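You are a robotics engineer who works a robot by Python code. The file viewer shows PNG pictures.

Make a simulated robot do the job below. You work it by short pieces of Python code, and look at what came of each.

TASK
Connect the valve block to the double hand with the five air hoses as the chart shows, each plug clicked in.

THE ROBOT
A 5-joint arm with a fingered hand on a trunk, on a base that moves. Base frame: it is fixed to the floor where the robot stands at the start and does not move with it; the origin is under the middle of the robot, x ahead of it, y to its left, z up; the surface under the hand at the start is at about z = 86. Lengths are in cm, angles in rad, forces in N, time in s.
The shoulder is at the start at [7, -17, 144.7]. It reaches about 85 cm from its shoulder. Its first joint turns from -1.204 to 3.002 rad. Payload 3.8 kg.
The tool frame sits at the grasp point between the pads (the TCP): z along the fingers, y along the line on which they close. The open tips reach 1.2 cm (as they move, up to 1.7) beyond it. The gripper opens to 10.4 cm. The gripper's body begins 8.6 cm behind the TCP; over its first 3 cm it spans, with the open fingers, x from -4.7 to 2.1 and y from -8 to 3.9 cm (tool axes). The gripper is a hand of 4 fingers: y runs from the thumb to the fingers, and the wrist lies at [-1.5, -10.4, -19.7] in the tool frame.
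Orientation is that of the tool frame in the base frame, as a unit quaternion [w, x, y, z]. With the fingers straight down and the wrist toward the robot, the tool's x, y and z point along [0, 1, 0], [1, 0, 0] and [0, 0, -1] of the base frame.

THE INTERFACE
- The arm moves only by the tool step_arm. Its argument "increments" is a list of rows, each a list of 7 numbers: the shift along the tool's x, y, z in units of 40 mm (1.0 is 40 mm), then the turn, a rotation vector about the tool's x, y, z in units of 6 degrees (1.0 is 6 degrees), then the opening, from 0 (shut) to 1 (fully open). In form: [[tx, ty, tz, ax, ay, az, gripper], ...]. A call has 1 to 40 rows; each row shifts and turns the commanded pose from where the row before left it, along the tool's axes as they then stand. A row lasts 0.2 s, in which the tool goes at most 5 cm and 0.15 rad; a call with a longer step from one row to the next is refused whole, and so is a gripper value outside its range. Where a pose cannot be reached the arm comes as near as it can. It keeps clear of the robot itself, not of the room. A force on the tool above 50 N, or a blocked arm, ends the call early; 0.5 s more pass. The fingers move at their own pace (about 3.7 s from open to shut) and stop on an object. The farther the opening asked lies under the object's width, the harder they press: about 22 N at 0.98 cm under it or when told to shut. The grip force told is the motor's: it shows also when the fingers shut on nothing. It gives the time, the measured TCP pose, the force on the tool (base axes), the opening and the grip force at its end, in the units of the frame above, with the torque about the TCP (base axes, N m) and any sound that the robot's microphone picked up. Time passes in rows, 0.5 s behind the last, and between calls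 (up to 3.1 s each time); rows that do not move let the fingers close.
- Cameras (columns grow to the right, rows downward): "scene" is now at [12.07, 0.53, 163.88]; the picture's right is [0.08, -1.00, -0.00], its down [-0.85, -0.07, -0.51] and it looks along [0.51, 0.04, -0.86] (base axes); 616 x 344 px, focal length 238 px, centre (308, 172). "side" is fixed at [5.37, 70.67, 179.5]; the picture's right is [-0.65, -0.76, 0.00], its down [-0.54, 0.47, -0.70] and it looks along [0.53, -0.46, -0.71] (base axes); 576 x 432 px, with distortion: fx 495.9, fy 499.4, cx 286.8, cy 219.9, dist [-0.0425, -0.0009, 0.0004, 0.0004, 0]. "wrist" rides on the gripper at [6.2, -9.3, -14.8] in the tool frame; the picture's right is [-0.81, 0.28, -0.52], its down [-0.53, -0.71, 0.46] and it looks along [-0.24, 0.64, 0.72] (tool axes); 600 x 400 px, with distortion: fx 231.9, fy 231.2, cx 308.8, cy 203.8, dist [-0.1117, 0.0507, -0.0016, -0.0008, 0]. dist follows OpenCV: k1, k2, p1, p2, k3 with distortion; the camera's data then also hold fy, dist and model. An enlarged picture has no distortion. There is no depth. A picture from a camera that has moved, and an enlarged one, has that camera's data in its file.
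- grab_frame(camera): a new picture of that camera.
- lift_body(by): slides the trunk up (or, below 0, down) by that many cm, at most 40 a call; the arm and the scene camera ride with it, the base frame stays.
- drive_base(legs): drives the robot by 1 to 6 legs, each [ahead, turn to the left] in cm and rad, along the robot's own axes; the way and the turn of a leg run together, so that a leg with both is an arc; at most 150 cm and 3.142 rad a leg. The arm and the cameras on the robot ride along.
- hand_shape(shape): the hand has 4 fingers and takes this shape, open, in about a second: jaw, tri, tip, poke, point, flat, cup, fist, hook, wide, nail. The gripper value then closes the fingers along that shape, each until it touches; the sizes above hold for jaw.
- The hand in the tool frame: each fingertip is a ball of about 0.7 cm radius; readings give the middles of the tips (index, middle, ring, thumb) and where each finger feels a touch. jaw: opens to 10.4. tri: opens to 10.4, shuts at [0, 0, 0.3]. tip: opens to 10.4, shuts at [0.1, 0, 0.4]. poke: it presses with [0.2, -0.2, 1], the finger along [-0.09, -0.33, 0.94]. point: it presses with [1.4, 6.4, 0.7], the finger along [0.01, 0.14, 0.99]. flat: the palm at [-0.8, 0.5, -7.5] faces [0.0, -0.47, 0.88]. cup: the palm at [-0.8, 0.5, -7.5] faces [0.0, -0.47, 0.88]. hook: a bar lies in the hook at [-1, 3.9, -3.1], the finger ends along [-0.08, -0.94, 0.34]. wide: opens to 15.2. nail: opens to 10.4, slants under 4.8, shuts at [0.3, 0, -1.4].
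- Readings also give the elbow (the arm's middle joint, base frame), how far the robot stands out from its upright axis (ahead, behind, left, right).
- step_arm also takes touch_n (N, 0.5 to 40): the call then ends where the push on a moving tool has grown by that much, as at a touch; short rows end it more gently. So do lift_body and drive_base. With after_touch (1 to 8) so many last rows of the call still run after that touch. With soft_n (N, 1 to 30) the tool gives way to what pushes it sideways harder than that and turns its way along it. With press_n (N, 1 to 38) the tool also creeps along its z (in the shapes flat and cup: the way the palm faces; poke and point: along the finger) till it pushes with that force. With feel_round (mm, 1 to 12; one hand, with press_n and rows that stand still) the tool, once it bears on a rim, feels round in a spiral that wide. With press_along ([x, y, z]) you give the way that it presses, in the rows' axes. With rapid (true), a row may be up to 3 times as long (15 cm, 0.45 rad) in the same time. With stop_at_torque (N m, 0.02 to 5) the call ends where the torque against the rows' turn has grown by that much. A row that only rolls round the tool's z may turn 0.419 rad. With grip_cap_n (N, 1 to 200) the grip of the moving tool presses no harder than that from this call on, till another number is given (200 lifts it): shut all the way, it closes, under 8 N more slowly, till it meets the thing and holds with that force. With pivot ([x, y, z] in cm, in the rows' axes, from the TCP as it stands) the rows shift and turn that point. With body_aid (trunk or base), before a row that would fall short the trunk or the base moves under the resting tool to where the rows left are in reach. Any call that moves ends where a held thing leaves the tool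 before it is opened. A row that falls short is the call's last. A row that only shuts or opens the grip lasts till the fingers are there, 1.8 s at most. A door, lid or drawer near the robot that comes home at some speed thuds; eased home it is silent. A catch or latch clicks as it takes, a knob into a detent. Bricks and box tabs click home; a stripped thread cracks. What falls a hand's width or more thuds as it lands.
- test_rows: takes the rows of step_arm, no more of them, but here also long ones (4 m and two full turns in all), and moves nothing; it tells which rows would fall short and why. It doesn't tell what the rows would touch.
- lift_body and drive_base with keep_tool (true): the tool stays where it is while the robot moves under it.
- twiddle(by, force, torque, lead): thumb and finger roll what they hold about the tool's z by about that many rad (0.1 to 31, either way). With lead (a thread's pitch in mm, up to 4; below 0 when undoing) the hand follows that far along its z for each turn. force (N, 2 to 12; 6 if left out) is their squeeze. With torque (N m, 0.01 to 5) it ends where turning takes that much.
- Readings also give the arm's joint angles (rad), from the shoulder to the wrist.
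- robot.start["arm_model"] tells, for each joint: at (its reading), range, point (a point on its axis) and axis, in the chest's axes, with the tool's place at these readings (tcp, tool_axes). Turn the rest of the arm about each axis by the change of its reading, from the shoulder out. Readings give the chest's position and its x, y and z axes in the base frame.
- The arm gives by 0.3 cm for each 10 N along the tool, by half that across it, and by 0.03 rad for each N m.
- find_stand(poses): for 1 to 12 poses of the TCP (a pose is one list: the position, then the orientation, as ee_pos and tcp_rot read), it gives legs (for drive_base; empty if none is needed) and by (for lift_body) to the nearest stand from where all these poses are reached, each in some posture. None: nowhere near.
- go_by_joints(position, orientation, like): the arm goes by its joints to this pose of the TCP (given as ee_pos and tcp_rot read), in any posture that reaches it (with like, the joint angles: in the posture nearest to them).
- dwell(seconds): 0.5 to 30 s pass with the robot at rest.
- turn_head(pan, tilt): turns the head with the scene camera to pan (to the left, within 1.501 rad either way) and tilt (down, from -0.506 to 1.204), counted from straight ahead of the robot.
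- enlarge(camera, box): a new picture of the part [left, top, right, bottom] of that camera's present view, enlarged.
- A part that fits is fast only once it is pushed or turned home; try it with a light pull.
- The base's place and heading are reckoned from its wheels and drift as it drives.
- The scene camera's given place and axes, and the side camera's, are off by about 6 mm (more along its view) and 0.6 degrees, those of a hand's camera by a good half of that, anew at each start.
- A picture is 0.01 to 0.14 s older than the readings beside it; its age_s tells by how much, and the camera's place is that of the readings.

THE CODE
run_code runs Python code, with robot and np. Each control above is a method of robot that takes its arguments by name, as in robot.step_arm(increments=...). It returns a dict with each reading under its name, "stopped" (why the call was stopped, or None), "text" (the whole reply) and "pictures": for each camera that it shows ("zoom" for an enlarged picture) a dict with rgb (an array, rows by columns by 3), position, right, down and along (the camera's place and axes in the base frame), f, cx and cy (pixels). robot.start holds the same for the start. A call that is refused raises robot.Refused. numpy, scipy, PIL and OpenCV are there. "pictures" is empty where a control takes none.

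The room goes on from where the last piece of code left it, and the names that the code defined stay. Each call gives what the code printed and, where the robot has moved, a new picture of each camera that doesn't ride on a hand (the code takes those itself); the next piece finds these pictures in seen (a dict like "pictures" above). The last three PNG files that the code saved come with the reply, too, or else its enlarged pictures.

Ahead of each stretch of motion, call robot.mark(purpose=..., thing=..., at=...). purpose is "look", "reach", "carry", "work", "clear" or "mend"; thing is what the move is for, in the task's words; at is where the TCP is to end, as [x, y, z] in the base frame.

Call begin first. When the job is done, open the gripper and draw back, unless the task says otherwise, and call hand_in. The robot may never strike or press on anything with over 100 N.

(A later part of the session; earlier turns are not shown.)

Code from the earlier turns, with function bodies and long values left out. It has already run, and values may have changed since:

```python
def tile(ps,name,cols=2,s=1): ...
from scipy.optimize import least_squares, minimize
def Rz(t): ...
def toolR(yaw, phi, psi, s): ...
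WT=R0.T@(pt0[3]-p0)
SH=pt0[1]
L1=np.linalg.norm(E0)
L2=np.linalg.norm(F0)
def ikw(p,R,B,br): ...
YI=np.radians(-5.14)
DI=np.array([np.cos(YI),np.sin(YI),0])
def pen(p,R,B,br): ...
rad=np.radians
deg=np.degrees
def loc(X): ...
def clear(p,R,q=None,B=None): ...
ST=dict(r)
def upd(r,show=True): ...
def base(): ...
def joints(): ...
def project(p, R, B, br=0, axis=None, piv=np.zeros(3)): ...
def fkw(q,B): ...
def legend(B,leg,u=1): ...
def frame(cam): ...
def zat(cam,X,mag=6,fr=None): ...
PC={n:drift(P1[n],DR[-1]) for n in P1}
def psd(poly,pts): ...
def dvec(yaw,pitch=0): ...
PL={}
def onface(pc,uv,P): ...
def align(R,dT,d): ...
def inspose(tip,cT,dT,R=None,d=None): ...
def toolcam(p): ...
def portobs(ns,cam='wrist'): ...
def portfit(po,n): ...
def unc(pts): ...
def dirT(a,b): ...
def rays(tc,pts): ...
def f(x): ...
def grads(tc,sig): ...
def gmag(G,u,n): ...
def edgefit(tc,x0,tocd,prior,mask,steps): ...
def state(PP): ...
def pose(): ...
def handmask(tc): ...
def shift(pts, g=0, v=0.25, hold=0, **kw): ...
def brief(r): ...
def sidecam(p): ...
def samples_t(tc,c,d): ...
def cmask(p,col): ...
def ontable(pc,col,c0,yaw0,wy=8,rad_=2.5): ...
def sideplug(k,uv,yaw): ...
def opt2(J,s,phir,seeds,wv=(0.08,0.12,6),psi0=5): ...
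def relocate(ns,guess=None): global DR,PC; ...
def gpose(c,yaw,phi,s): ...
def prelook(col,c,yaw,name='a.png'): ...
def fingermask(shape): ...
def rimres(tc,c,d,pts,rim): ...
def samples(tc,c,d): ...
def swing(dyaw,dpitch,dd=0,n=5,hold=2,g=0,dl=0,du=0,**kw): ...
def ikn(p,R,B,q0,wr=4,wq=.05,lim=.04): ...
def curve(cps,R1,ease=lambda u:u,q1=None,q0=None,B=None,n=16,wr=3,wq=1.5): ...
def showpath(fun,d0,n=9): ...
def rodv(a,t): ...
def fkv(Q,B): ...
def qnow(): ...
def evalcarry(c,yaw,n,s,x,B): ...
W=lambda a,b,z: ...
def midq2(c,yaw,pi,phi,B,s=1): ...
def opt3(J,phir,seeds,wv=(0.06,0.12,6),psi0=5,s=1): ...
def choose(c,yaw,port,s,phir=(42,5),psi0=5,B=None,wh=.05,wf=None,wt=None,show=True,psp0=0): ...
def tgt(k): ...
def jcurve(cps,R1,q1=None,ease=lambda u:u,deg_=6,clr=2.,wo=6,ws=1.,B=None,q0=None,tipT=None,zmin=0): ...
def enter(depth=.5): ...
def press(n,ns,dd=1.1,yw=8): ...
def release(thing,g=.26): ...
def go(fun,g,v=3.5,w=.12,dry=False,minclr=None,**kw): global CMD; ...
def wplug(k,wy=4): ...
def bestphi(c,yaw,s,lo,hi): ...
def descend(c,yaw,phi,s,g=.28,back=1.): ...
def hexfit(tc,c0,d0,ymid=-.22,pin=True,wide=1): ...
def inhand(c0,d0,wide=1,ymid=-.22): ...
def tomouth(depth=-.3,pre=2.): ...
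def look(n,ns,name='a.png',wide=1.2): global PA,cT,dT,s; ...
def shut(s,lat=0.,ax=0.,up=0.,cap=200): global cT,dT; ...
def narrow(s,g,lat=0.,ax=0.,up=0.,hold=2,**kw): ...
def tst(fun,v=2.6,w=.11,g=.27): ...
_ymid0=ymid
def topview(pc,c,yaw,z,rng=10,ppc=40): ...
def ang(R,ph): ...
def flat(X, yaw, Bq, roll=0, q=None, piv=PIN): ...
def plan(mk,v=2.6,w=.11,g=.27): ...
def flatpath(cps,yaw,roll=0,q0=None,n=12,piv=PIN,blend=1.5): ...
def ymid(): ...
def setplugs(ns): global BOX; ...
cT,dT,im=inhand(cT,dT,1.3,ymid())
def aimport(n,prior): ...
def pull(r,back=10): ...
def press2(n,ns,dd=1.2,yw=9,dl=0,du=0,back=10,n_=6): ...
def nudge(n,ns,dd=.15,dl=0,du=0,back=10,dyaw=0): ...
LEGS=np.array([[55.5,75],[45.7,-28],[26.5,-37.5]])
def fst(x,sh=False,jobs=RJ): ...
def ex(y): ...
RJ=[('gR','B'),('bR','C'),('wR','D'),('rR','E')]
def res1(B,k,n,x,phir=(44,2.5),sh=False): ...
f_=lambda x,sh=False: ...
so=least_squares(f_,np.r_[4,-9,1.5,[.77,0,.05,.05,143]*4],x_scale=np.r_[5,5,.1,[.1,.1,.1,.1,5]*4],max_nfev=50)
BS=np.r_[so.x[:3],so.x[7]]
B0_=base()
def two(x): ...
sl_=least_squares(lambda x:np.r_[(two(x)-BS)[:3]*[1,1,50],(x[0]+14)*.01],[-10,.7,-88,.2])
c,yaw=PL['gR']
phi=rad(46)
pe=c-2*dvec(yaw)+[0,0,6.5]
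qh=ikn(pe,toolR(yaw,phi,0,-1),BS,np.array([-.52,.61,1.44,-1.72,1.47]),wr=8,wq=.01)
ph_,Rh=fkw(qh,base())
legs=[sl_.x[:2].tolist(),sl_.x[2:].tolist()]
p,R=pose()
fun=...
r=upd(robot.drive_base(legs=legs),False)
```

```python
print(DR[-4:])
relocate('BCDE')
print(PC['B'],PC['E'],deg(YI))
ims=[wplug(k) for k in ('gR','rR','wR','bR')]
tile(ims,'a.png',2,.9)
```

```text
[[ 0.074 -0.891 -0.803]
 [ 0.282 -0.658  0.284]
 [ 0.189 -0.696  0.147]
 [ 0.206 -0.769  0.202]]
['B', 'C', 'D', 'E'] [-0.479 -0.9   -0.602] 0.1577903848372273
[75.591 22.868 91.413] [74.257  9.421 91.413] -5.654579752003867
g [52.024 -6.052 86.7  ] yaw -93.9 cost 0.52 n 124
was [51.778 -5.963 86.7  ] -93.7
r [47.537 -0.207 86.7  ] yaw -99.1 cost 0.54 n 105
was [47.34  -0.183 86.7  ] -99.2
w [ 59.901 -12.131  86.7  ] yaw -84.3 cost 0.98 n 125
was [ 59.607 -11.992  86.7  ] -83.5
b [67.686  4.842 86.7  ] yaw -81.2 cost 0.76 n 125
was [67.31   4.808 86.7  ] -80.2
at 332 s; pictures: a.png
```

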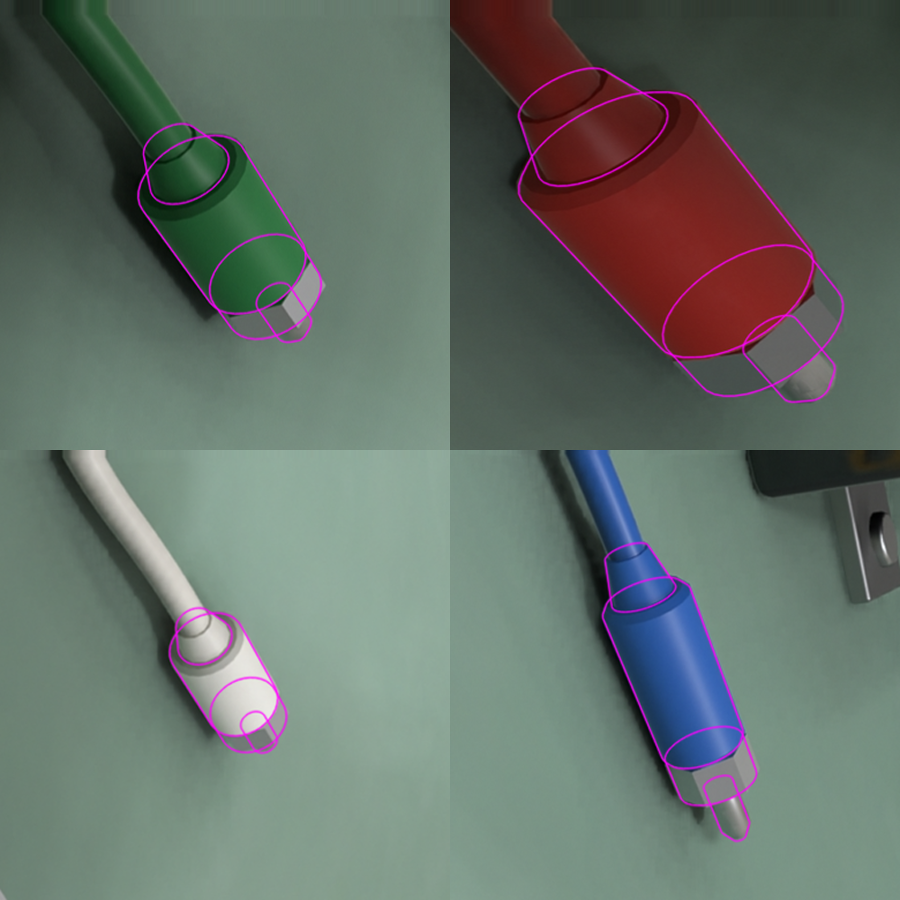

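```python
def table(k,n,hs,q):
    c,yaw=PL[k]
    for h in hs:
        Bq=np.r_[base()[:3],h];o=flat(c+[0,0,.25],yaw,Bq,0,q);ph=rad(o[1]-4);out=[]
        for yw,dp in ((0,-1.3),(12,1.2)):
            D=Rz(rad(yw))@DI;dq=dirT(np.pi-ph,0)
            try:
                pi_,Ri=project(PC[n]+dp*DI,align(toolR(YI,ph,0,-1),dq,D),Bq,axis=D,piv=np.array([.2,0,.45])+2.78*dq)
                out+=[ikw(pi_,Ri,Bq,0)[0].round(2),deg(np.arcsin(Ri[2,1])).round(1)]
            except Exception: out+=['x']
        print(k,h,o[0].round(2),o[1],o[2],*out)
qr=np.array([-.52,.61,1.44,-1.72,1.47])
for k,n in RJ: table(k,n,(148,146,144.5,143,141),qr)
```

```text
gR 148 [-0.5   0.6   1.38 -1.62  1.5 ] 42.1 0.0 [-0.17  0.84  0.85 -0.15  0.29] 1.4 x
gR 146 [-0.48  0.61  1.4  -1.73  1.43] 47.5 0.0 [-0.21  0.87  1.   -0.37  0.21] -5.2 [-0.21  0.89  0.76  0.12  0.18] 2.0
gR 144.5 [-0.47  0.62  1.42 -1.8   1.38] 51.0 0.0 [-0.22  0.89  1.08 -0.49  0.16] -9.3 [-0.28  0.93  0.92 -0.09  0.14] -4.6
gR 143 [-0.47  0.63  1.44 -1.87  1.34] 54.2 0.0 [-0.23  0.9   1.15 -0.59  0.1 ] -12.9 [-0.32  0.96  1.03 -0.23  0.1 ] -9.6
gR 141 [-0.46  0.65  1.47 -1.95  1.29] 58.1 0.0 [-0.24  0.93  1.22 -0.71  0.03] -17.2 [-0.37  1.    1.14 -0.37  0.05] -15.2
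bR 148 [-0.16  0.74  0.84 -1.1   1.2 ] 34.0 0.0 [-0.37  0.91  0.9   0.01  0.56] 5.1 x
bR 146 [-0.17  0.76  0.9  -1.21  1.16] 37.9 0.0 [-0.45  0.97  1.07 -0.18  0.57] 0.5 [-0.35  0.93  0.7   0.37  0.43] 8.3
bR 144.5 [-0.17  0.78  0.95 -1.29  1.13] 40.7 0.0 [-0.5   1.01  1.16 -0.29  0.58] -2.3 [-0.47  1.01  0.93  0.12  0.46] 0.8
bR 143 [-0.18  0.79  0.99 -1.36  1.1 ] 43.3 0.0 [-0.54  1.06  1.24 -0.39  0.59] -4.6 [-0.55  1.08  1.06 -0.04  0.48] -4.2
bR 141 [-0.19  0.81  1.04 -1.44  1.07] 46.6 0.0 [-0.6   1.12  1.33 -0.49  0.62] -7.2 [-0.64  1.16  1.19 -0.19  0.51] -9.4
wR 148 [-0.64  0.69  1.25 -1.31  1.45] 43.6 0.0 [-0.49  0.93  1.11 -0.32  0.43] -9.2 [-0.48  0.94  0.9   0.06  0.31] -6.4
wR 146 [-0.63  0.71  1.28 -1.43  1.38] 49.4 0.0 [-0.52  0.97  1.23 -0.51  0.35] -15.0 [-0.56  1.    1.09 -0.2   0.25] -15.6
wR 144.5 [-0.63  0.72  1.31 -1.51  1.34] 53.1 0.0 [-0.54  0.99  1.29 -0.61  0.3 ] -18.6 [-0.6   1.03  1.18 -0.34  0.2 ] -20.7
wR 143 [-0.62  0.73  1.33 -1.58  1.3 ] 56.6 0.0 [-0.55  1.02  1.35 -0.7   0.26] -22.0 [-0.63  1.07  1.26 -0.45  0.16] -25.4
wR 141 [-0.63  0.75  1.37 -1.67  1.25] 60.9 0.0 [-0.58  1.05  1.42 -0.81  0.2 ] -26.1 [-0.68  1.12  1.35 -0.57  0.12] -30.9
rR 148 [-0.45  0.55  1.51 -1.69  1.64] 32.3 0.0 [-0.69  1.02  1.09 -0.07  0.74] -5.0 [-0.54  0.94  0.69  0.47  0.53] 3.1
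rR 146 [-0.4   0.55  1.49 -1.83  1.54] 39.8 0.0 [-0.76  1.08  1.25 -0.32  0.7 ] -11.6 [-0.74  1.08  1.07 -0.01  0.53] -12.2
rR 144.5 [-0.37  0.56  1.5  -1.91  1.48] 43.9 0.0 [-0.8   1.13  1.34 -0.44  0.69] -15.0 [-0.81  1.14  1.2  -0.18  0.52] -18.1
rR 143 [-0.36  0.57  1.51 -1.98  1.43] 47.3 0.0 [-0.85  1.18  1.41 -0.54  0.7 ] -17.8 [-0.88  1.2   1.29 -0.31  0.53] -22.7
rR 141 [-0.34  0.59  1.53 -2.07  1.37] 51.3 0.0 [-0.93  1.26  1.49 -0.64  0.74] -21.0 [-0.97  1.29  1.39 -0.44  0.56] -28.0
at 332 s; pictures: none, as the robot has not moved
```

```python
c,yaw=PL['gR'];d=dvec(yaw)
r=upd(robot.lift_body(by=-2.4),False)
im=wplug('gR');c,yaw=PL['gR'];d=dvec(yaw)
PINR=np.array([.12,-.08,.3])
def down(c,yaw,g=.27,back=.7,roll=-1.):
    d=dvec(yaw)
    fun=plan(lambda q0:flatpath([c+[0,0,3]-back*d,c+[0,0,1.3],c-[0,0,.15]],yaw,rad(roll),q0,piv=PINR),.5,.12,g)
    r=go(fun,g,v=.5,touch_n=2.2)
    p,R=pose();X=p+R@PINR-c;print('along %.2f lat %.2f up %.2f'%(X@d,X@R[:,1],X[2]));return np.arcsin(R[:,2]@d)
phi=down(c,yaw);print(deg(phi))
cc,yy=prelook('g',c,yaw)
```

```text
g [51.845 -5.741 86.7  ] yaw -93.8 cost 0.48 n 127
was [52.024 -6.052 86.7  ] -93.9
15 every row is in reach fingertips at the last pose, as now bent (base frame): [[53.9, -6.1, 86.7], [51.7, -2.6,
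rows 15 qmin [-0.572  0.603  1.386 -1.927  1.354] qmax [-0.449  0.689  1.657 -1.737  1.465] dq 0.03 hand clr -0.25 arm clr 9.3 e 0.0
clock: 336.7 ; ee_pos: [51.77, -5.57, 87.08] ; force: [0.1, -0.5, 1.9] ; wrist_torque: [-0.03, -0.04, 0.0] ; finger_gap: 2.94 ; gripper_force: 0.1 ; fingertips: [[-0.03, 2.1, 0.3], [-0.86, -0.53, -4.75], [-2.51, -0.72, -5.52], [-0.01, -2.14, 0.32]] ; touch: [[0.31, 2.28, 1.22], -, -, [0.39, -2.54, 1.24]]
err [-0.174  0.039  0.074] [-0.021  0.159 -0.001]
along -0.05 lat -0.19 up 0.06
48.522051974583476
plug [51.882 -5.923 86.802] yaw -94.3 tool [-0.066  0.157  0.438] dyaw -0.5 axial -0.15 lat -0.31 up -0.01 cost 0.40
at 337 s; pictures: scene, side, a.png
```

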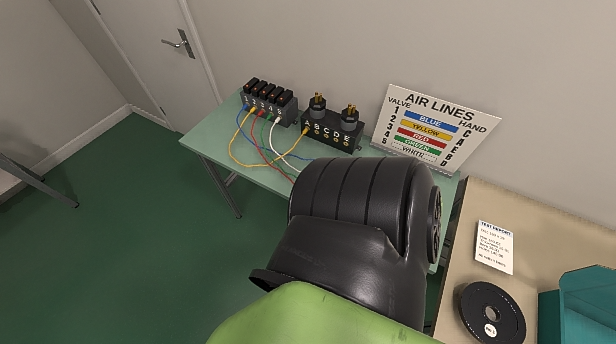

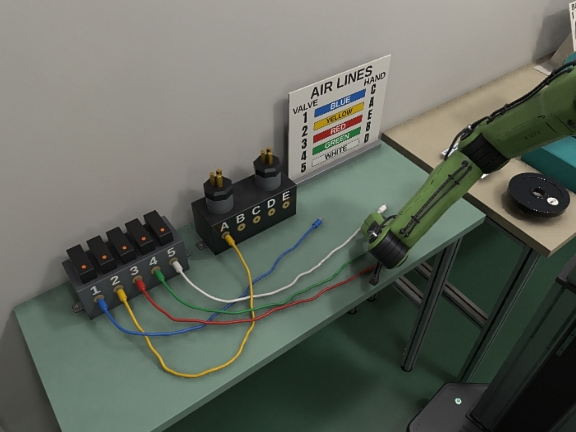

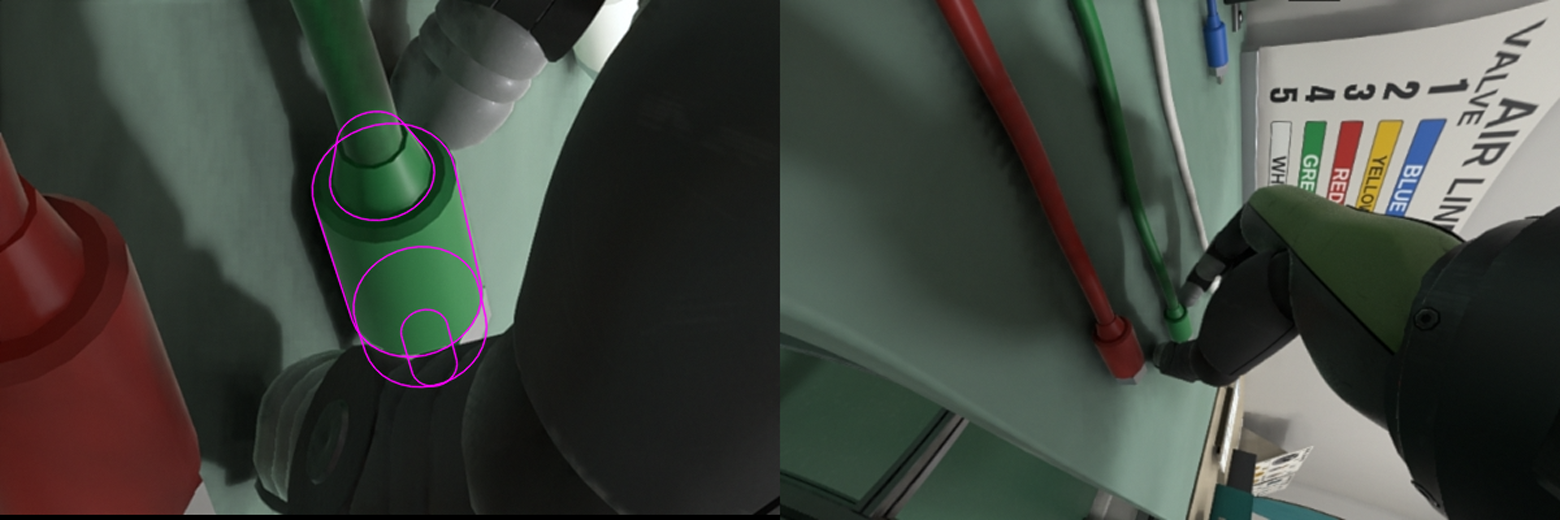

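```python
r=narrow(-1,.18,lat=.17,ax=.1,up=-.04)
Fz=r['mean force'][2]
ok=shut(-1,lat=0,ax=0,up=float(np.clip((Fz-2.8)*.05,-.12,.06)));print(ok)
cT,dT,im=inhand(cT,dT,1.3,ymid())
```

```text
clock: 338.0 ; ee_pos: [51.94, -5.63, 87.03] ; force: [-1.3, 0.1, 3.4] ; mean force: [-0.55, 0.46, 3.34] ; wrist_torque: [-0.01, -0.03, 0.0] ; finger_gap: 2.04 ; gripper_force: 2.7 ; fingertips: [[0.13, 1.33, 0.25], [-0.79, -0.39, -5.6], [-2.56, -0.58, -6.41], [-0.02, -1.57, 0.21]] ; touch: [[0.3, 1.22, 0.93], -, -, [0.04, -0.78, 0.2]]
clock: 339.0 ; ee_pos: [51.98, -5.68, 87.05] ; force: [1.0, 0.8, 4.3] ; mean force: [-0.09, 0.4, 4.13] ; wrist_torque: [-0.03, -0.07, 0.01] ; finger_gap: 1.45 ; gripper_force: 21.6 ; fingertips: [[0.1, 1.19, 0.37], [-0.8, -0.2, -5.72], [-2.5, -0.46, -6.56], [0.0, -1.25, 0.16]] ; touch: [[0.18, 0.83, 0.34], -, -, [0.09, -0.74, 0.25]]
inhand c [ 0.071 -0.006  0.278] phi 49.5 yaw 0.6 tip [-1.735  0.021  2.392] axial -0.00 off [ 0.026 -0.214  0.025] cost 0.38 n 95
True
inhand c [0.042 0.024 0.337] phi 49.3 yaw 0.4 tip [-1.772  0.042  2.443] axial -0.07 off [0.015 0.036 0.013] cost 0.24 n 93
at 339 s; pictures: scene, side, a.png
```

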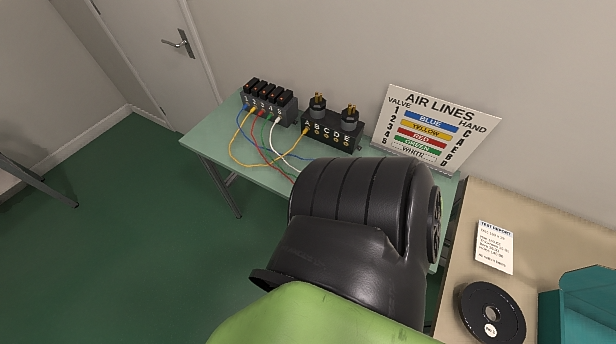

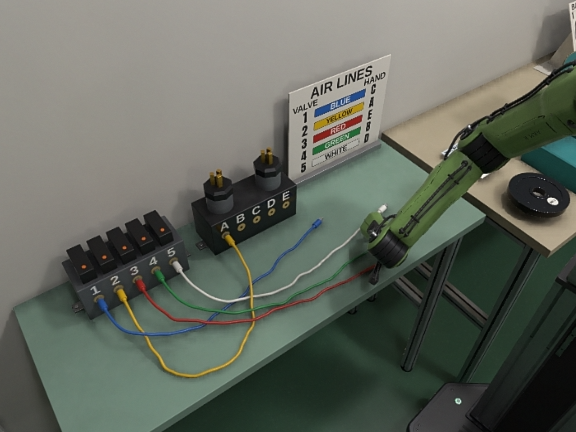

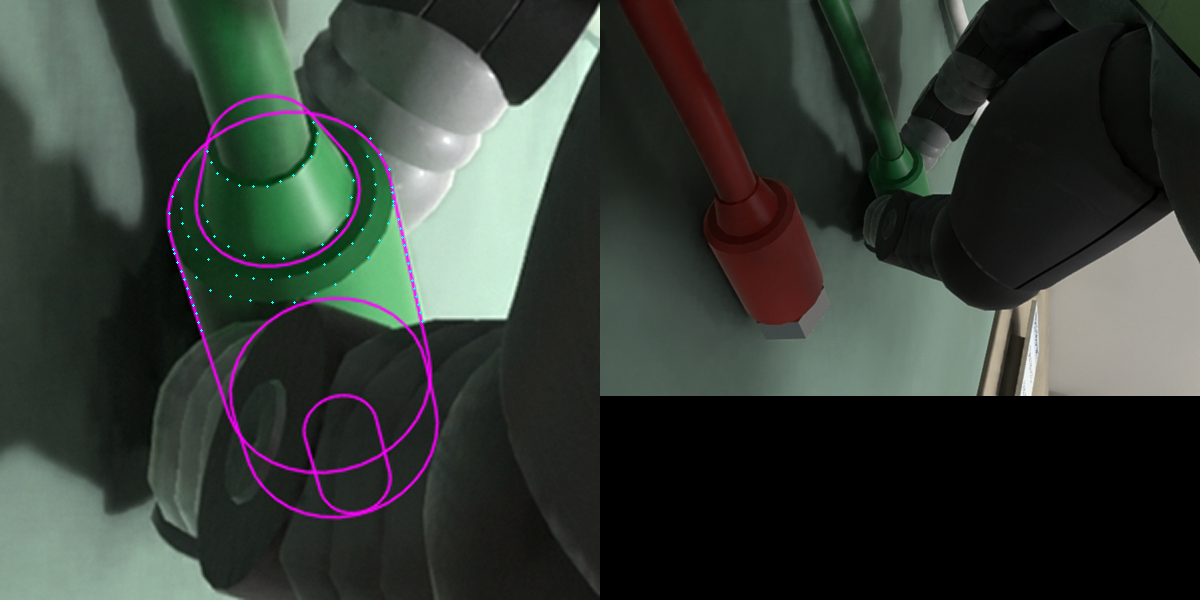

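```python
p,R=pose()
pa,Ra=inspose(PC['B']-1.5*DI+[0,0,.3],cT,dirT(np.pi-rad(46),0),toolR(YI,phi,0,-1))
robot.mark(purpose='carry',thing='green hose, plug for hand port B',at=pa.round(1).tolist())
full=jcurve([p+[0,0,7],W(-17,-64,101),W(-10,-52,102),W(-8.5,-39,99),pa],Ra,clr=2.5,wo=3,zmin=91,tipT=cT+2.78*dT,ease=lambda u:np.clip((u-.08)/.85,0,1),q0=joints())
showpath(full,dT,11)
def part(fun,a,b):
    f=lambda u:fun(a+(b-a)*u);f.q=lambda u:fun.q(a+(b-a)*u);return f
r=go(part(full,0,.6),0,v=2.,w=.10,minclr=0)
cT,dT,im=inhand(cT,dT,1.5,ymid());tile([im,frame('wrist')],'a.png',2)
```

```text
[-20.7 -67.3  87. ] [-0.46  0.6   1.38 -1.73  1.4 ] [-93.  -1.  -1.] -0.2
[-20.4 -66.9  90.4] [-0.55  0.66  1.55 -1.8   1.37] [-88.   0.  -1.] 3.2
[-19.3 -65.6  93.6] [-0.62  0.74  1.69 -1.82  1.33] [-81.   1.  -1.] 6.3
[-17.7 -63.4  96.2] [-0.67  0.83  1.78 -1.8   1.26] [-72.   2.  -2.] 9.0
[-15.8 -60.1  98.1] [-0.7   0.92  1.82 -1.72  1.17] [-62.   2.  -3.] 10.9
[-13.8 -56.   99.1] [-0.7   0.99  1.81 -1.59  1.05] [-51.   3.  -6.] 11.9
[-11.8 -51.4  99.3] [-0.66  1.04  1.75 -1.42  0.9 ] [-40.   2.  -8.] 10.5
[ -9.9 -46.7  98.7] [-0.59  1.05  1.65 -1.21  0.73] [-30.   1. -10.] 8.7
[ -8.  -42.3  97.4] [-0.48  1.02  1.5  -0.96  0.54] [-20.  -1. -11.] 6.9
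[ -6.3 -38.7  95.1] [-0.34  0.94  1.29 -0.7   0.34] [-12.  -3. -10.] 4.1
[ -4.5 -36.5  92. ] [-0.18  0.85  1.01 -0.44  0.13] [-6. -3. -9.] 0.4
rows 15 qmin [-0.703  0.613  1.411 -1.823  0.905] qmax [-0.477  1.042  1.824 -1.42   1.394] dq 0.09 hand clr 0.43 arm clr 9.9 e 0.0
clock: 343.2 ; ee_pos: [62.49, 9.04, 99.46] ; force: [0.2, -0.1, -0.3] ; wrist_torque: [-0.01, 0.01, -0.05] ; finger_gap: 1.51 ; gripper_force: 9.7 ; fingertips: [[0.22, 1.21, 0.24], [-0.8, -0.2, -5.88], [-2.53, -0.32, -6.58], [0.06, -1.23, 0.18]] ; touch: [[0.08, 0.78, 0.25], -, -, [0.13, -0.73, 0.09]]
err [ 0.215 -0.165 -0.158] [0.134 0.014 0.221]
inhand c [0.062 0.075 0.389] phi 45.5 yaw 1.9 tip [-1.886  0.167  2.37 ] axial -0.09 off [-0.023  0.107 -0.027] cost 0.29 n 97
at 344 s; pictures: scene, side, a.png
```

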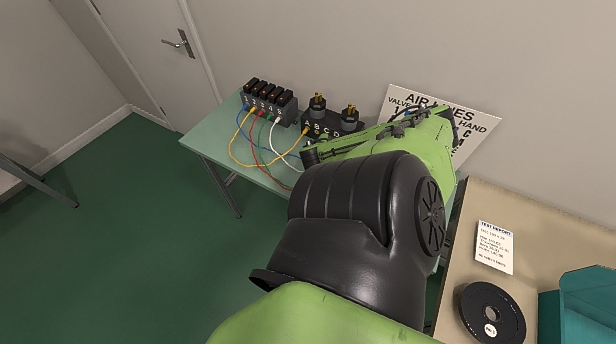

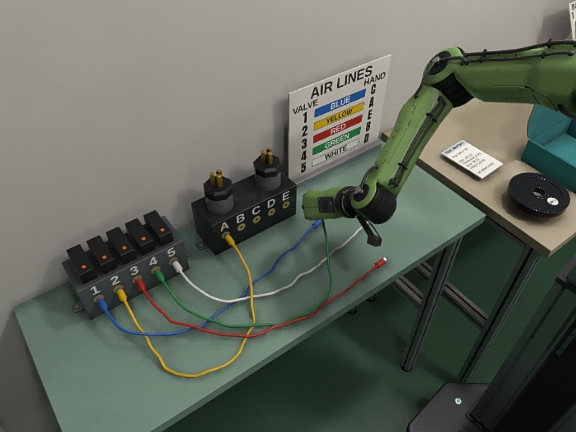

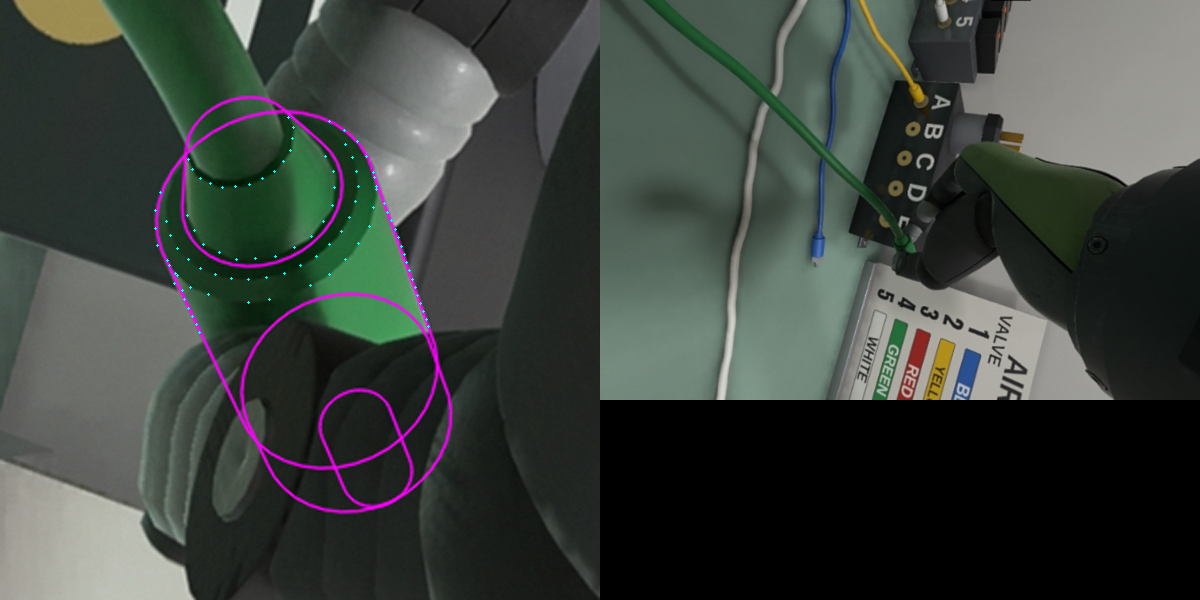

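```python
def ymid(): return .35*_ymid0()+.65*(min(1.35,ST['finger_gap']+(.3 if ST['gripper_force']<14 else 0))/2-.63)
po=portobs('BCD');PA=portfit(po,'B')
p,R=pose()
pa,Ra=inspose(PA-1.6*DI+[0,0,.3],cT,dT,toolR(YI,phi,0,-1))
fun=plan(lambda q0:jcurve([W(-9.5,-45,99.5),W(-7.5,-38,98),pa],Ra,clr=2.3,wo=3,zmin=91,tipT=cT+2.78*dT,ease=lambda u:np.clip(u/.9,0,1),q0=q0),1.8,.1,0)
showpath(fun,dT,6)
r=go(fun,0,v=1.8,w=.10,minclr=0)
look('B','BCD',wide=1.5)
```

```text
B left 0.04 up -0.12 1.24 | C left 0.05 up -0.12 1.28 | D left 0.06 up -0.09 1.25 | 
portfit [ 0.067  0.07  -0.155  0.061 -0.121] sd [0.07  0.023 0.035] cost 0.3
13 every row is in reach fingertips at the last pose, as now bent (base frame): [[71.3, 24.6, 91.2], [67.5, 24.5,
[-11.7 -51.6  99.3] [-0.67  1.05  1.76 -1.42  0.92] [-38.   6.  -8.] 10.4
[-10.4 -47.7  99.2] [-0.61  1.06  1.69 -1.28  0.8 ] [-31.   4.  -9.] 9.2
[ -9.1 -43.9  98.5] [-0.52  1.04  1.59 -1.11  0.66] [-24.   3.  -9.] 7.9
[ -7.7 -40.6  97.2] [-0.43  1.    1.45 -0.91  0.49] [-16.   1. -10.] 6.6
[ -6.2 -38.   95. ] [-0.31  0.93  1.27 -0.7   0.31] [-9.  0. -9.] 3.7
[ -4.5 -36.5  91.9] [-0.16  0.85  1.02 -0.48  0.13] [-6.  0. -9.] 0.3
rows 13 qmin [-0.665  0.848  1.015 -1.403  0.135] qmax [-0.162  1.058  1.754 -0.484  0.905] dq 0.11 hand clr 0.31 arm clr 13.6 e 0.0
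clock: 346.9 ; ee_pos: [71.08, 23.33, 91.84] ; force: [-1.3, 0.0, -0.2] ; wrist_torque: [0.0, 0.0, -0.01] ; finger_gap: 1.43 ; gripper_force: 9.4 ; fingertips: [[0.12, 1.17, 0.28], [-0.8, -0.2, -5.88], [-2.53, -0.32, -6.58], [0.08, -1.32, 0.13]] ; touch: [[0.12, 0.67, 0.28], -, -, [0.14, -0.67, 0.21]]
err [-0.122 -0.052 -0.233] [-0.162  0.249  0.108]
C left -0.04 up -0.04 1.25 | D left -0.10 up -0.02 1.28 | 
portfit [-0.24  -0.081  0.032  0.076 -0.223] sd [0.053 0.005 0.027] cost 0.5
inhand c [ 0.108 -0.088  0.267] phi 43.6 yaw 1.8 tip [-1.906 -0.003  2.181] axial 0.03 off [0.015 0.107 0.011] cost 0.20 n 95
PIN depth -1.54 left -0.05 up 0.04 | yaw 0.3 pitch 1.7 roll -9.2
at 347 s; pictures: scene, side, a.png
```

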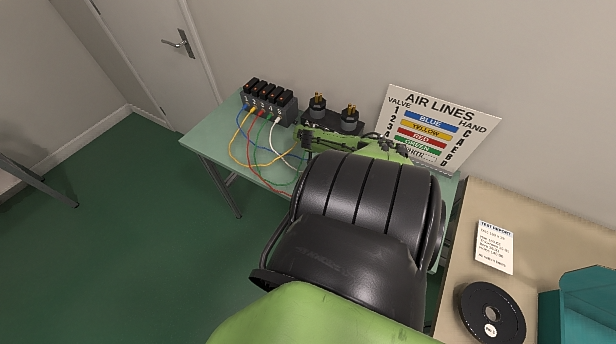

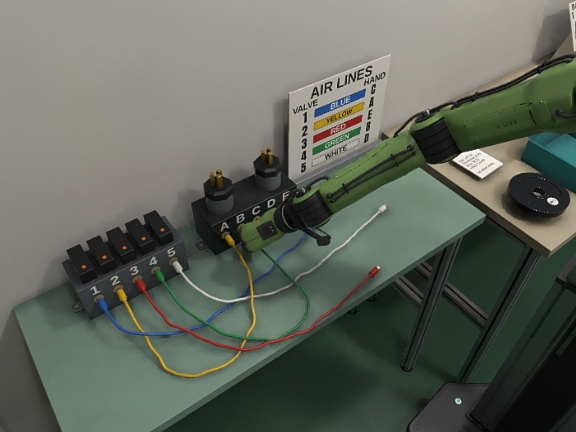

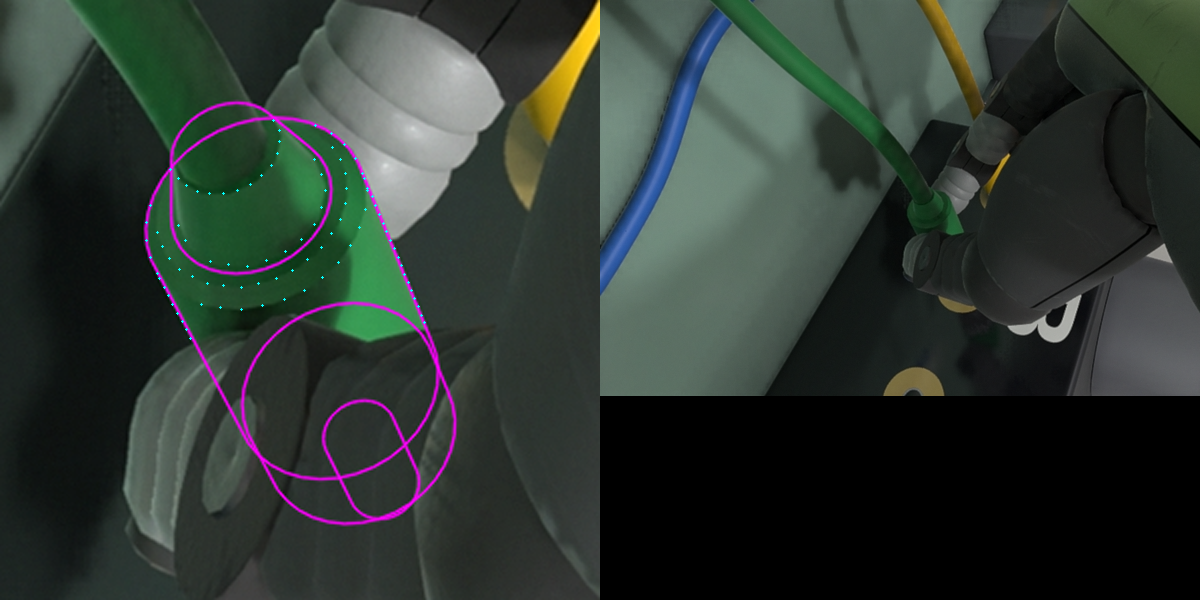

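```python
robot.mark(purpose='work',thing='green hose, plug into hand port B',at=(pa+2.5*DI).round(1).tolist())
tomouth(-.3,pre=2)
look('B','CD')
tile([frame('wrist'),zat('side',PC['B']-2*DI),zat('scene',PC['B']-2*DI)],'b.png',3,1)
```

```text
rows 3 qmin [-0.19   0.854  0.956 -0.426  0.161] qmax [-0.175  0.869  0.996 -0.324  0.207] dq 0.05 hand clr 0.16 arm clr 11.6 e 0.0
clock: 348.5 ; ee_pos: [72.25, 23.21, 91.84] ; force: [-0.4, -0.1, 0.6] ; wrist_torque: [0.01, 0.02, 0.0] ; finger_gap: 1.43 ; gripper_force: 10.2 ; fingertips: [[0.12, 1.17, 0.28], [-0.8, -0.2, -5.88], [-2.53, -0.32, -6.58], [0.0, -1.31, 0.15]] ; touch: [[0.04, 0.82, 0.3], -, -, [0.15, -0.67, 0.2]]
C left -0.07 up -0.07 1.22 | D left -0.12 up -0.04 1.26 | 
portfit [-0.215 -0.119  0.006  0.083 -0.221] sd [0.045 0.005 0.025] cost 0.5
inhand c [ 0.033 -0.018  0.284] phi 42.4 yaw 2.2 tip [-2.019  0.09   2.158] axial -0.04 off [0.04  0.046 0.041] cost 0.19 n 92
PIN depth -0.32 left 0.07 up 0.05 | yaw 2.5 pitch 1.2 roll -4.8
at 354 s; pictures: scene, side, a.png, b.png
```

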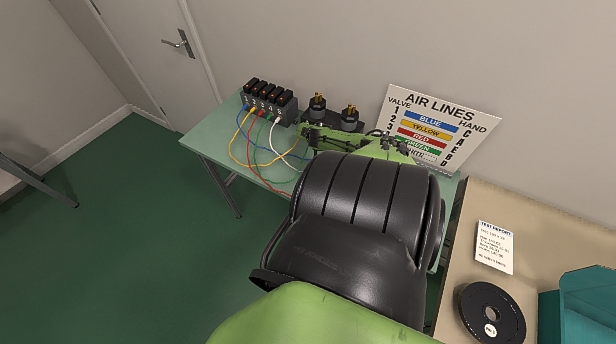

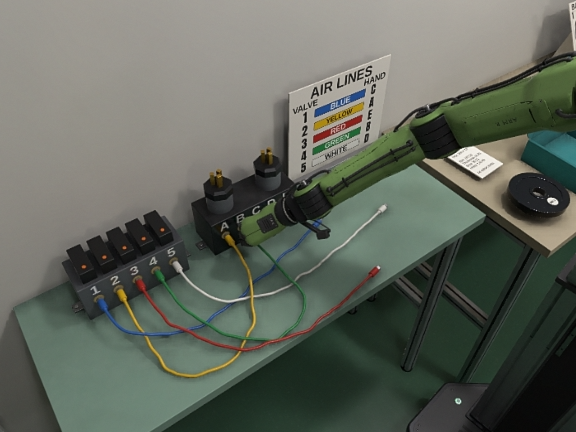

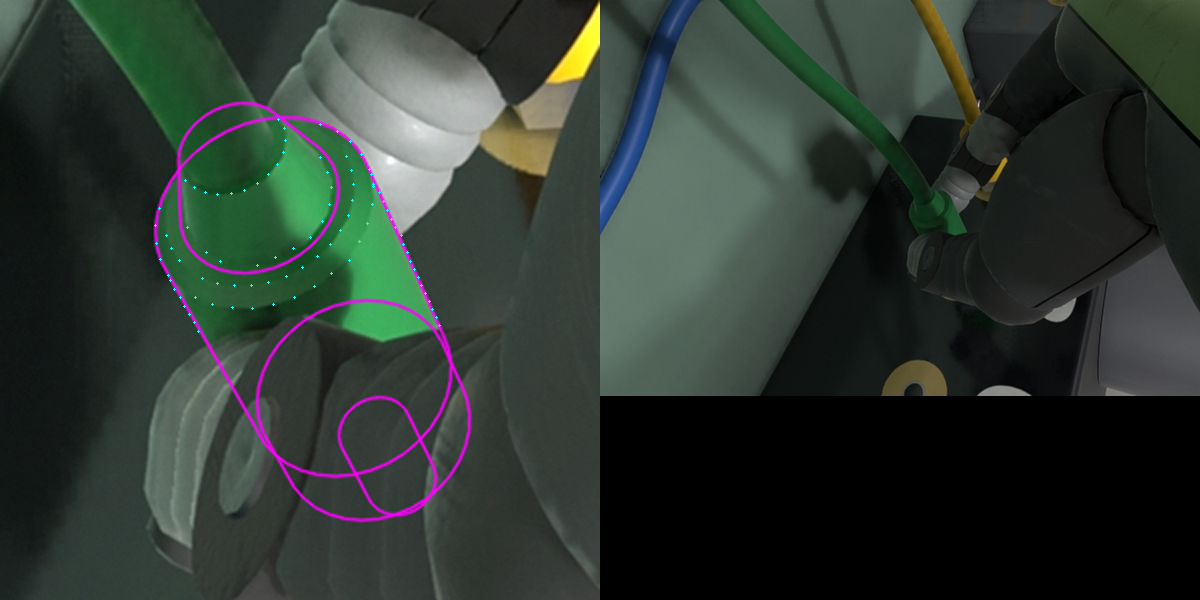

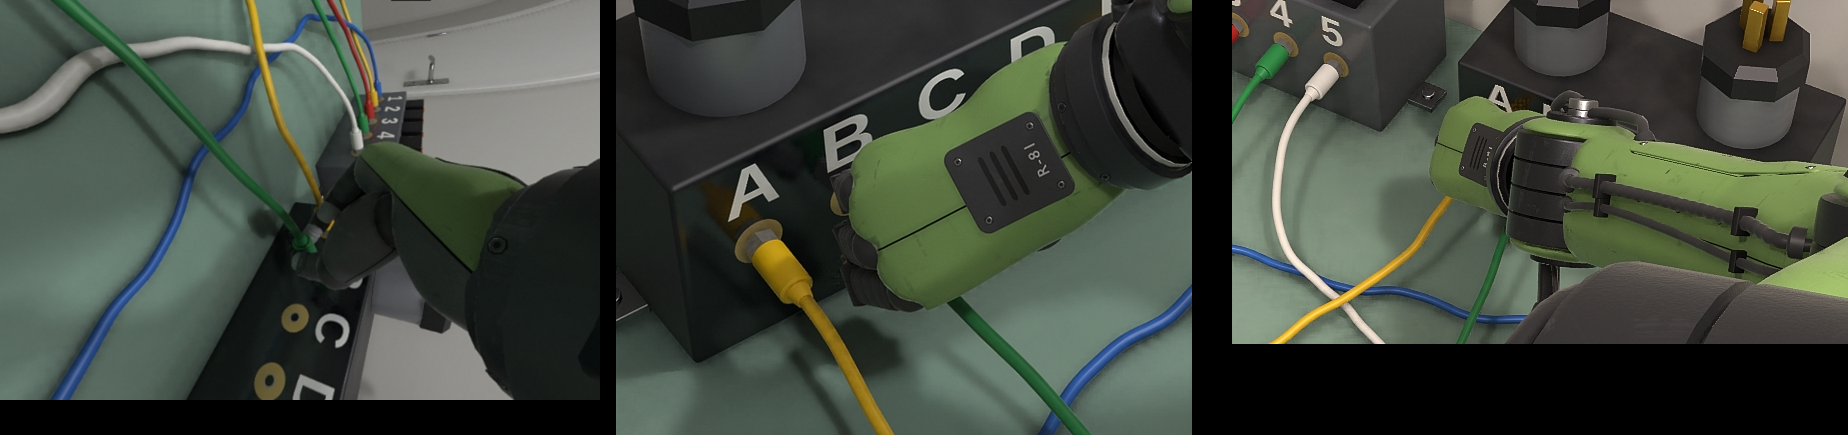

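```python
r=enter(.6)
look('B','CD')
```

```text
clock: 355.8 ; ee_pos: [73.05, 23.05, 92.05] ; force: [-4.2, 0.9, -0.6] ; mean force: [-4.56, 0.69, -0.52] ; wrist_torque: [-0.02, 0.03, -0.03] ; finger_gap: 1.31 ; gripper_force: 22.9 ; fingertips: [[0.21, 1.24, 0.3], [-0.8, -0.2, -5.88], [-2.53, -0.32, -6.58], [0.11, -1.09, 0.21]] ; touch: [[0.12, 0.81, 0.26], -, -, [0.16, -0.73, 0.29]]
C left -0.06 up 0.11 1.26 | D left -0.09 up 0.12 1.26 | 
portfit [-0.122 -0.089  0.149  0.053 -0.137] sd [0.043 0.005 0.024] cost 0.2
inhand c [ 0.19  -0.01   0.238] phi 45.4 yaw 2.2 tip [-1.759  0.098  2.217] axial 0.11 off [-0.014  0.029 -0.015] cost 0.19 n 94
PIN depth 0.28 left -0.01 up 0.01 | yaw 2.4 pitch -1.9 roll -3.7
at 356 s; pictures: scene, side, a.png
```

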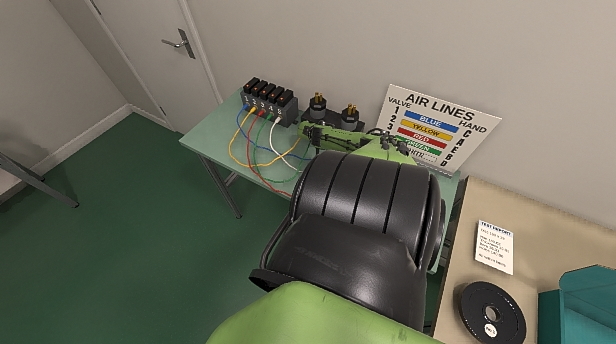

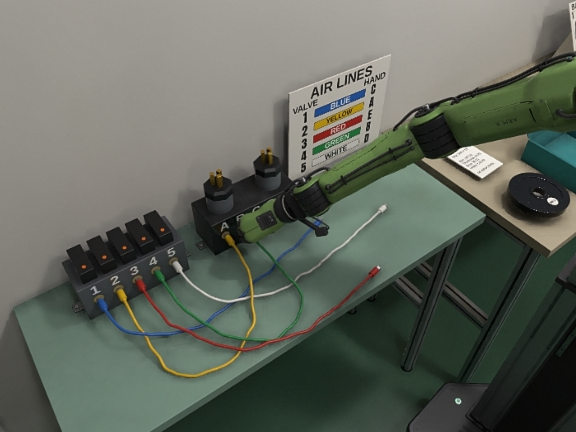

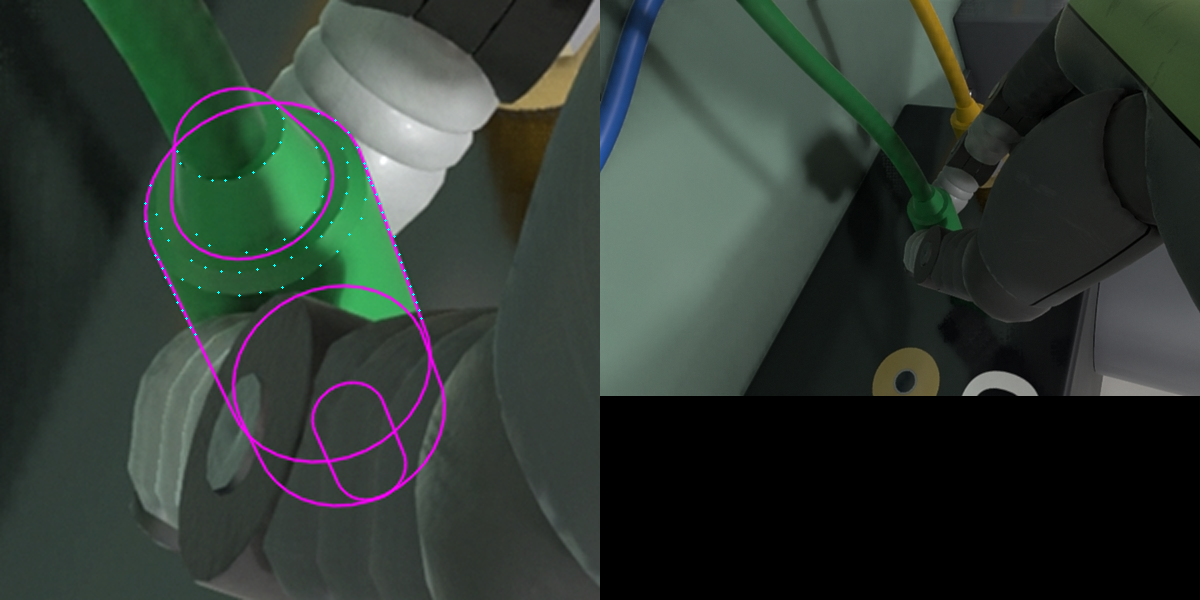

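```python
press2('B','CD',dd=.75,yw=3,dl=.06,du=-.04,back=5,n_=4)
```

```text
rows 6 qmin [-0.175  0.874  0.843 -0.246  0.199] qmax [-0.171  0.877  0.894 -0.152  0.208] dq 0.03 hand clr 0.26 arm clr 9.5 e 0.0
clock: 357.2 ; ee_pos: [73.32, 23.05, 91.95] ; force: [-11.5, -0.2, 0.9] ; mean force: [-11.11, -0.3, 0.99] ; wrist_torque: [0.0, -0.01, -0.02] ; finger_gap: 1.23 ; gripper_force: 21.6 ; fingertips: [[0.21, 1.24, 0.3], [-0.8, -0.2, -5.88], [-2.53, -0.32, -6.58], [0.4, -1.13, 0.24]] ; touch: [[0.3, 0.86, 0.26], -, -, [0.24, -0.64, 0.17]]
F axial -11.0 left -1.4 up 1.0
NO SNAP
C left 0.02 up -0.06 1.27 | D left -0.04 up -0.05 1.25 | 
portfit [-0.229 -0.049  0.024  0.058 -0.149] sd [0.038 0.006 0.022] cost 0.3
inhand c [ 0.378 -0.02   0.188] phi 42.3 yaw -4.1 tip [-1.673 -0.219  2.055] axial 0.28 off [-0.073  0.049 -0.075] cost 0.20 n 92
PIN depth 0.49 left -0.04 up 0.02 | yaw -1.3 pitch 1.2 roll -1.7
at 357 s; pictures: scene, side, a.png
```

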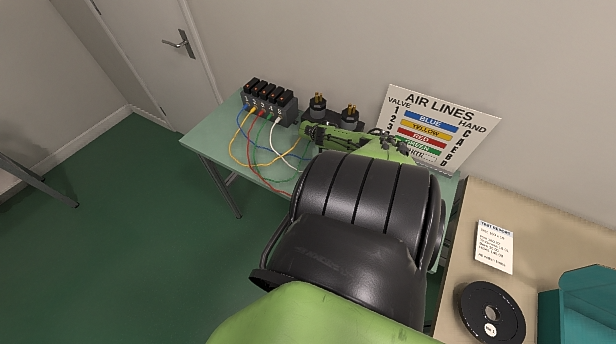

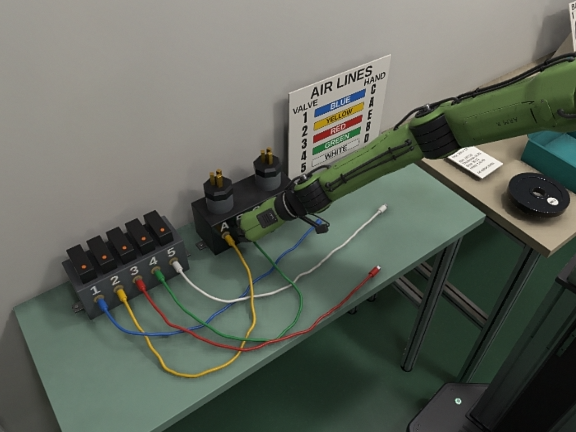

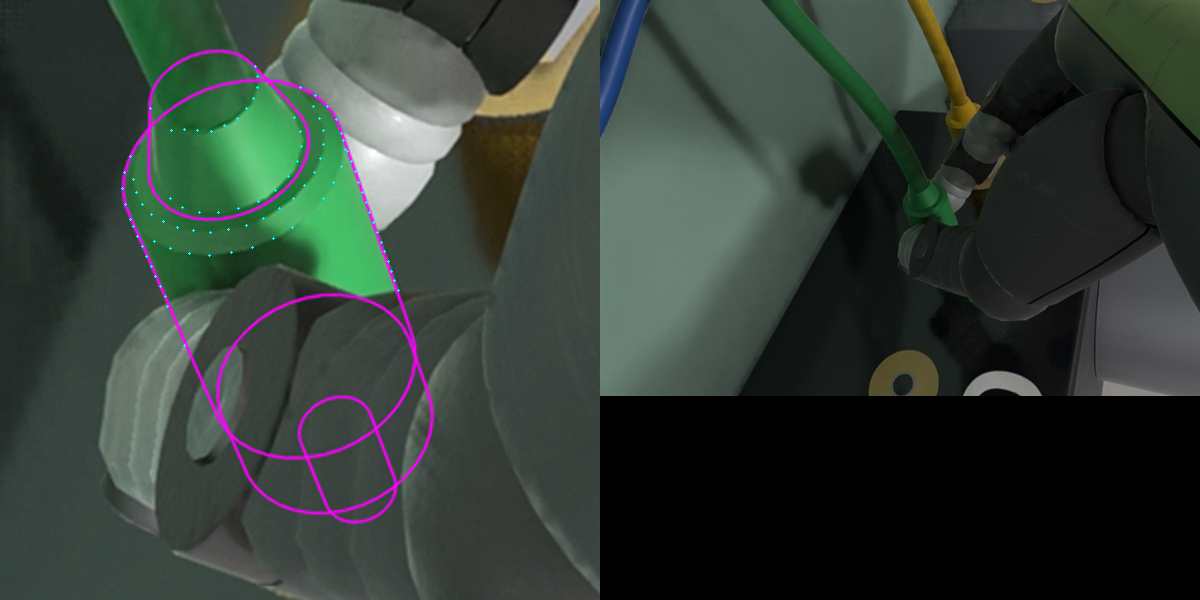

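```python
nudge('B','CD',dd=.48,dl=-.08,du=.07,back=8,dyaw=3)
```

```text
rows 5 qmin [-0.178  0.877  0.81  -0.138  0.191] qmax [-0.175  0.88   0.843 -0.065  0.198] dq 0.04 hand clr 0.16 arm clr 8.9 e 0.0
clock: 358.5 ; ee_pos: [73.73, 22.97, 92.06] ; force: [-11.9, 0.3, -1.3] ; mean force: [-12.15, 0.4, -0.72] ; wrist_torque: [0.0, 0.03, -0.02] ; finger_gap: 1.26 ; gripper_force: 21.6 ; fingertips: [[0.08, 1.21, 0.33], [-0.8, -0.2, -5.88], [-2.53, -0.32, -6.58], [0.31, -1.14, 0.16]] ; touch: [[0.09, 0.82, 0.26], -, -, [0.31, -0.7, 0.3]] ; heard: snap
F axial -12.1 left -0.8 up -0.7
rows 8 qmin [-0.18   0.865  0.835 -0.334  0.204] qmax [-0.162  0.882  0.925 -0.109  0.226] dq 0.05 hand clr -0.02 arm clr 9.3 e 0.0
clock: 360.3 ; ee_pos: [73.36, 22.89, 91.67] ; force: [5.0, -0.3, -1.2] ; mean force: [4.61, -0.72, -0.83] ; wrist_torque: [0.03, 0.0, -0.05] ; finger_gap: 1.19 ; gripper_force: 21.7 ; fingertips: [[0.08, 1.21, 0.33], [-0.8, -0.2, -5.88], [-2.53, -0.32, -6.58], [-0.34, -1.14, 0.26]] ; touch: [[0.19, 0.8, 0.36], -, -, [-0.35, -0.72, 0.2]]
F axial 4.7 left -0.3 up -0.8
C left 0.03 up 0.10 1.28 | D left -0.01 up 0.10 1.32 | 
portfit [-0.137 -0.002  0.151  0.01  -0.038] sd [0.044 0.005 0.024] cost 0.1
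inhand c [ 0.138 -0.061  0.039] phi 36.0 yaw -0.3 tip [-2.112 -0.075  1.672] axial 0.18 off [0.111 0.053 0.153] cost 0.57 n 51
PIN depth 0.49 left -0.42 up 0.41 | yaw -2.1 pitch 7.4 roll -4.0
at 360 s; pictures: scene, side, a.png
```

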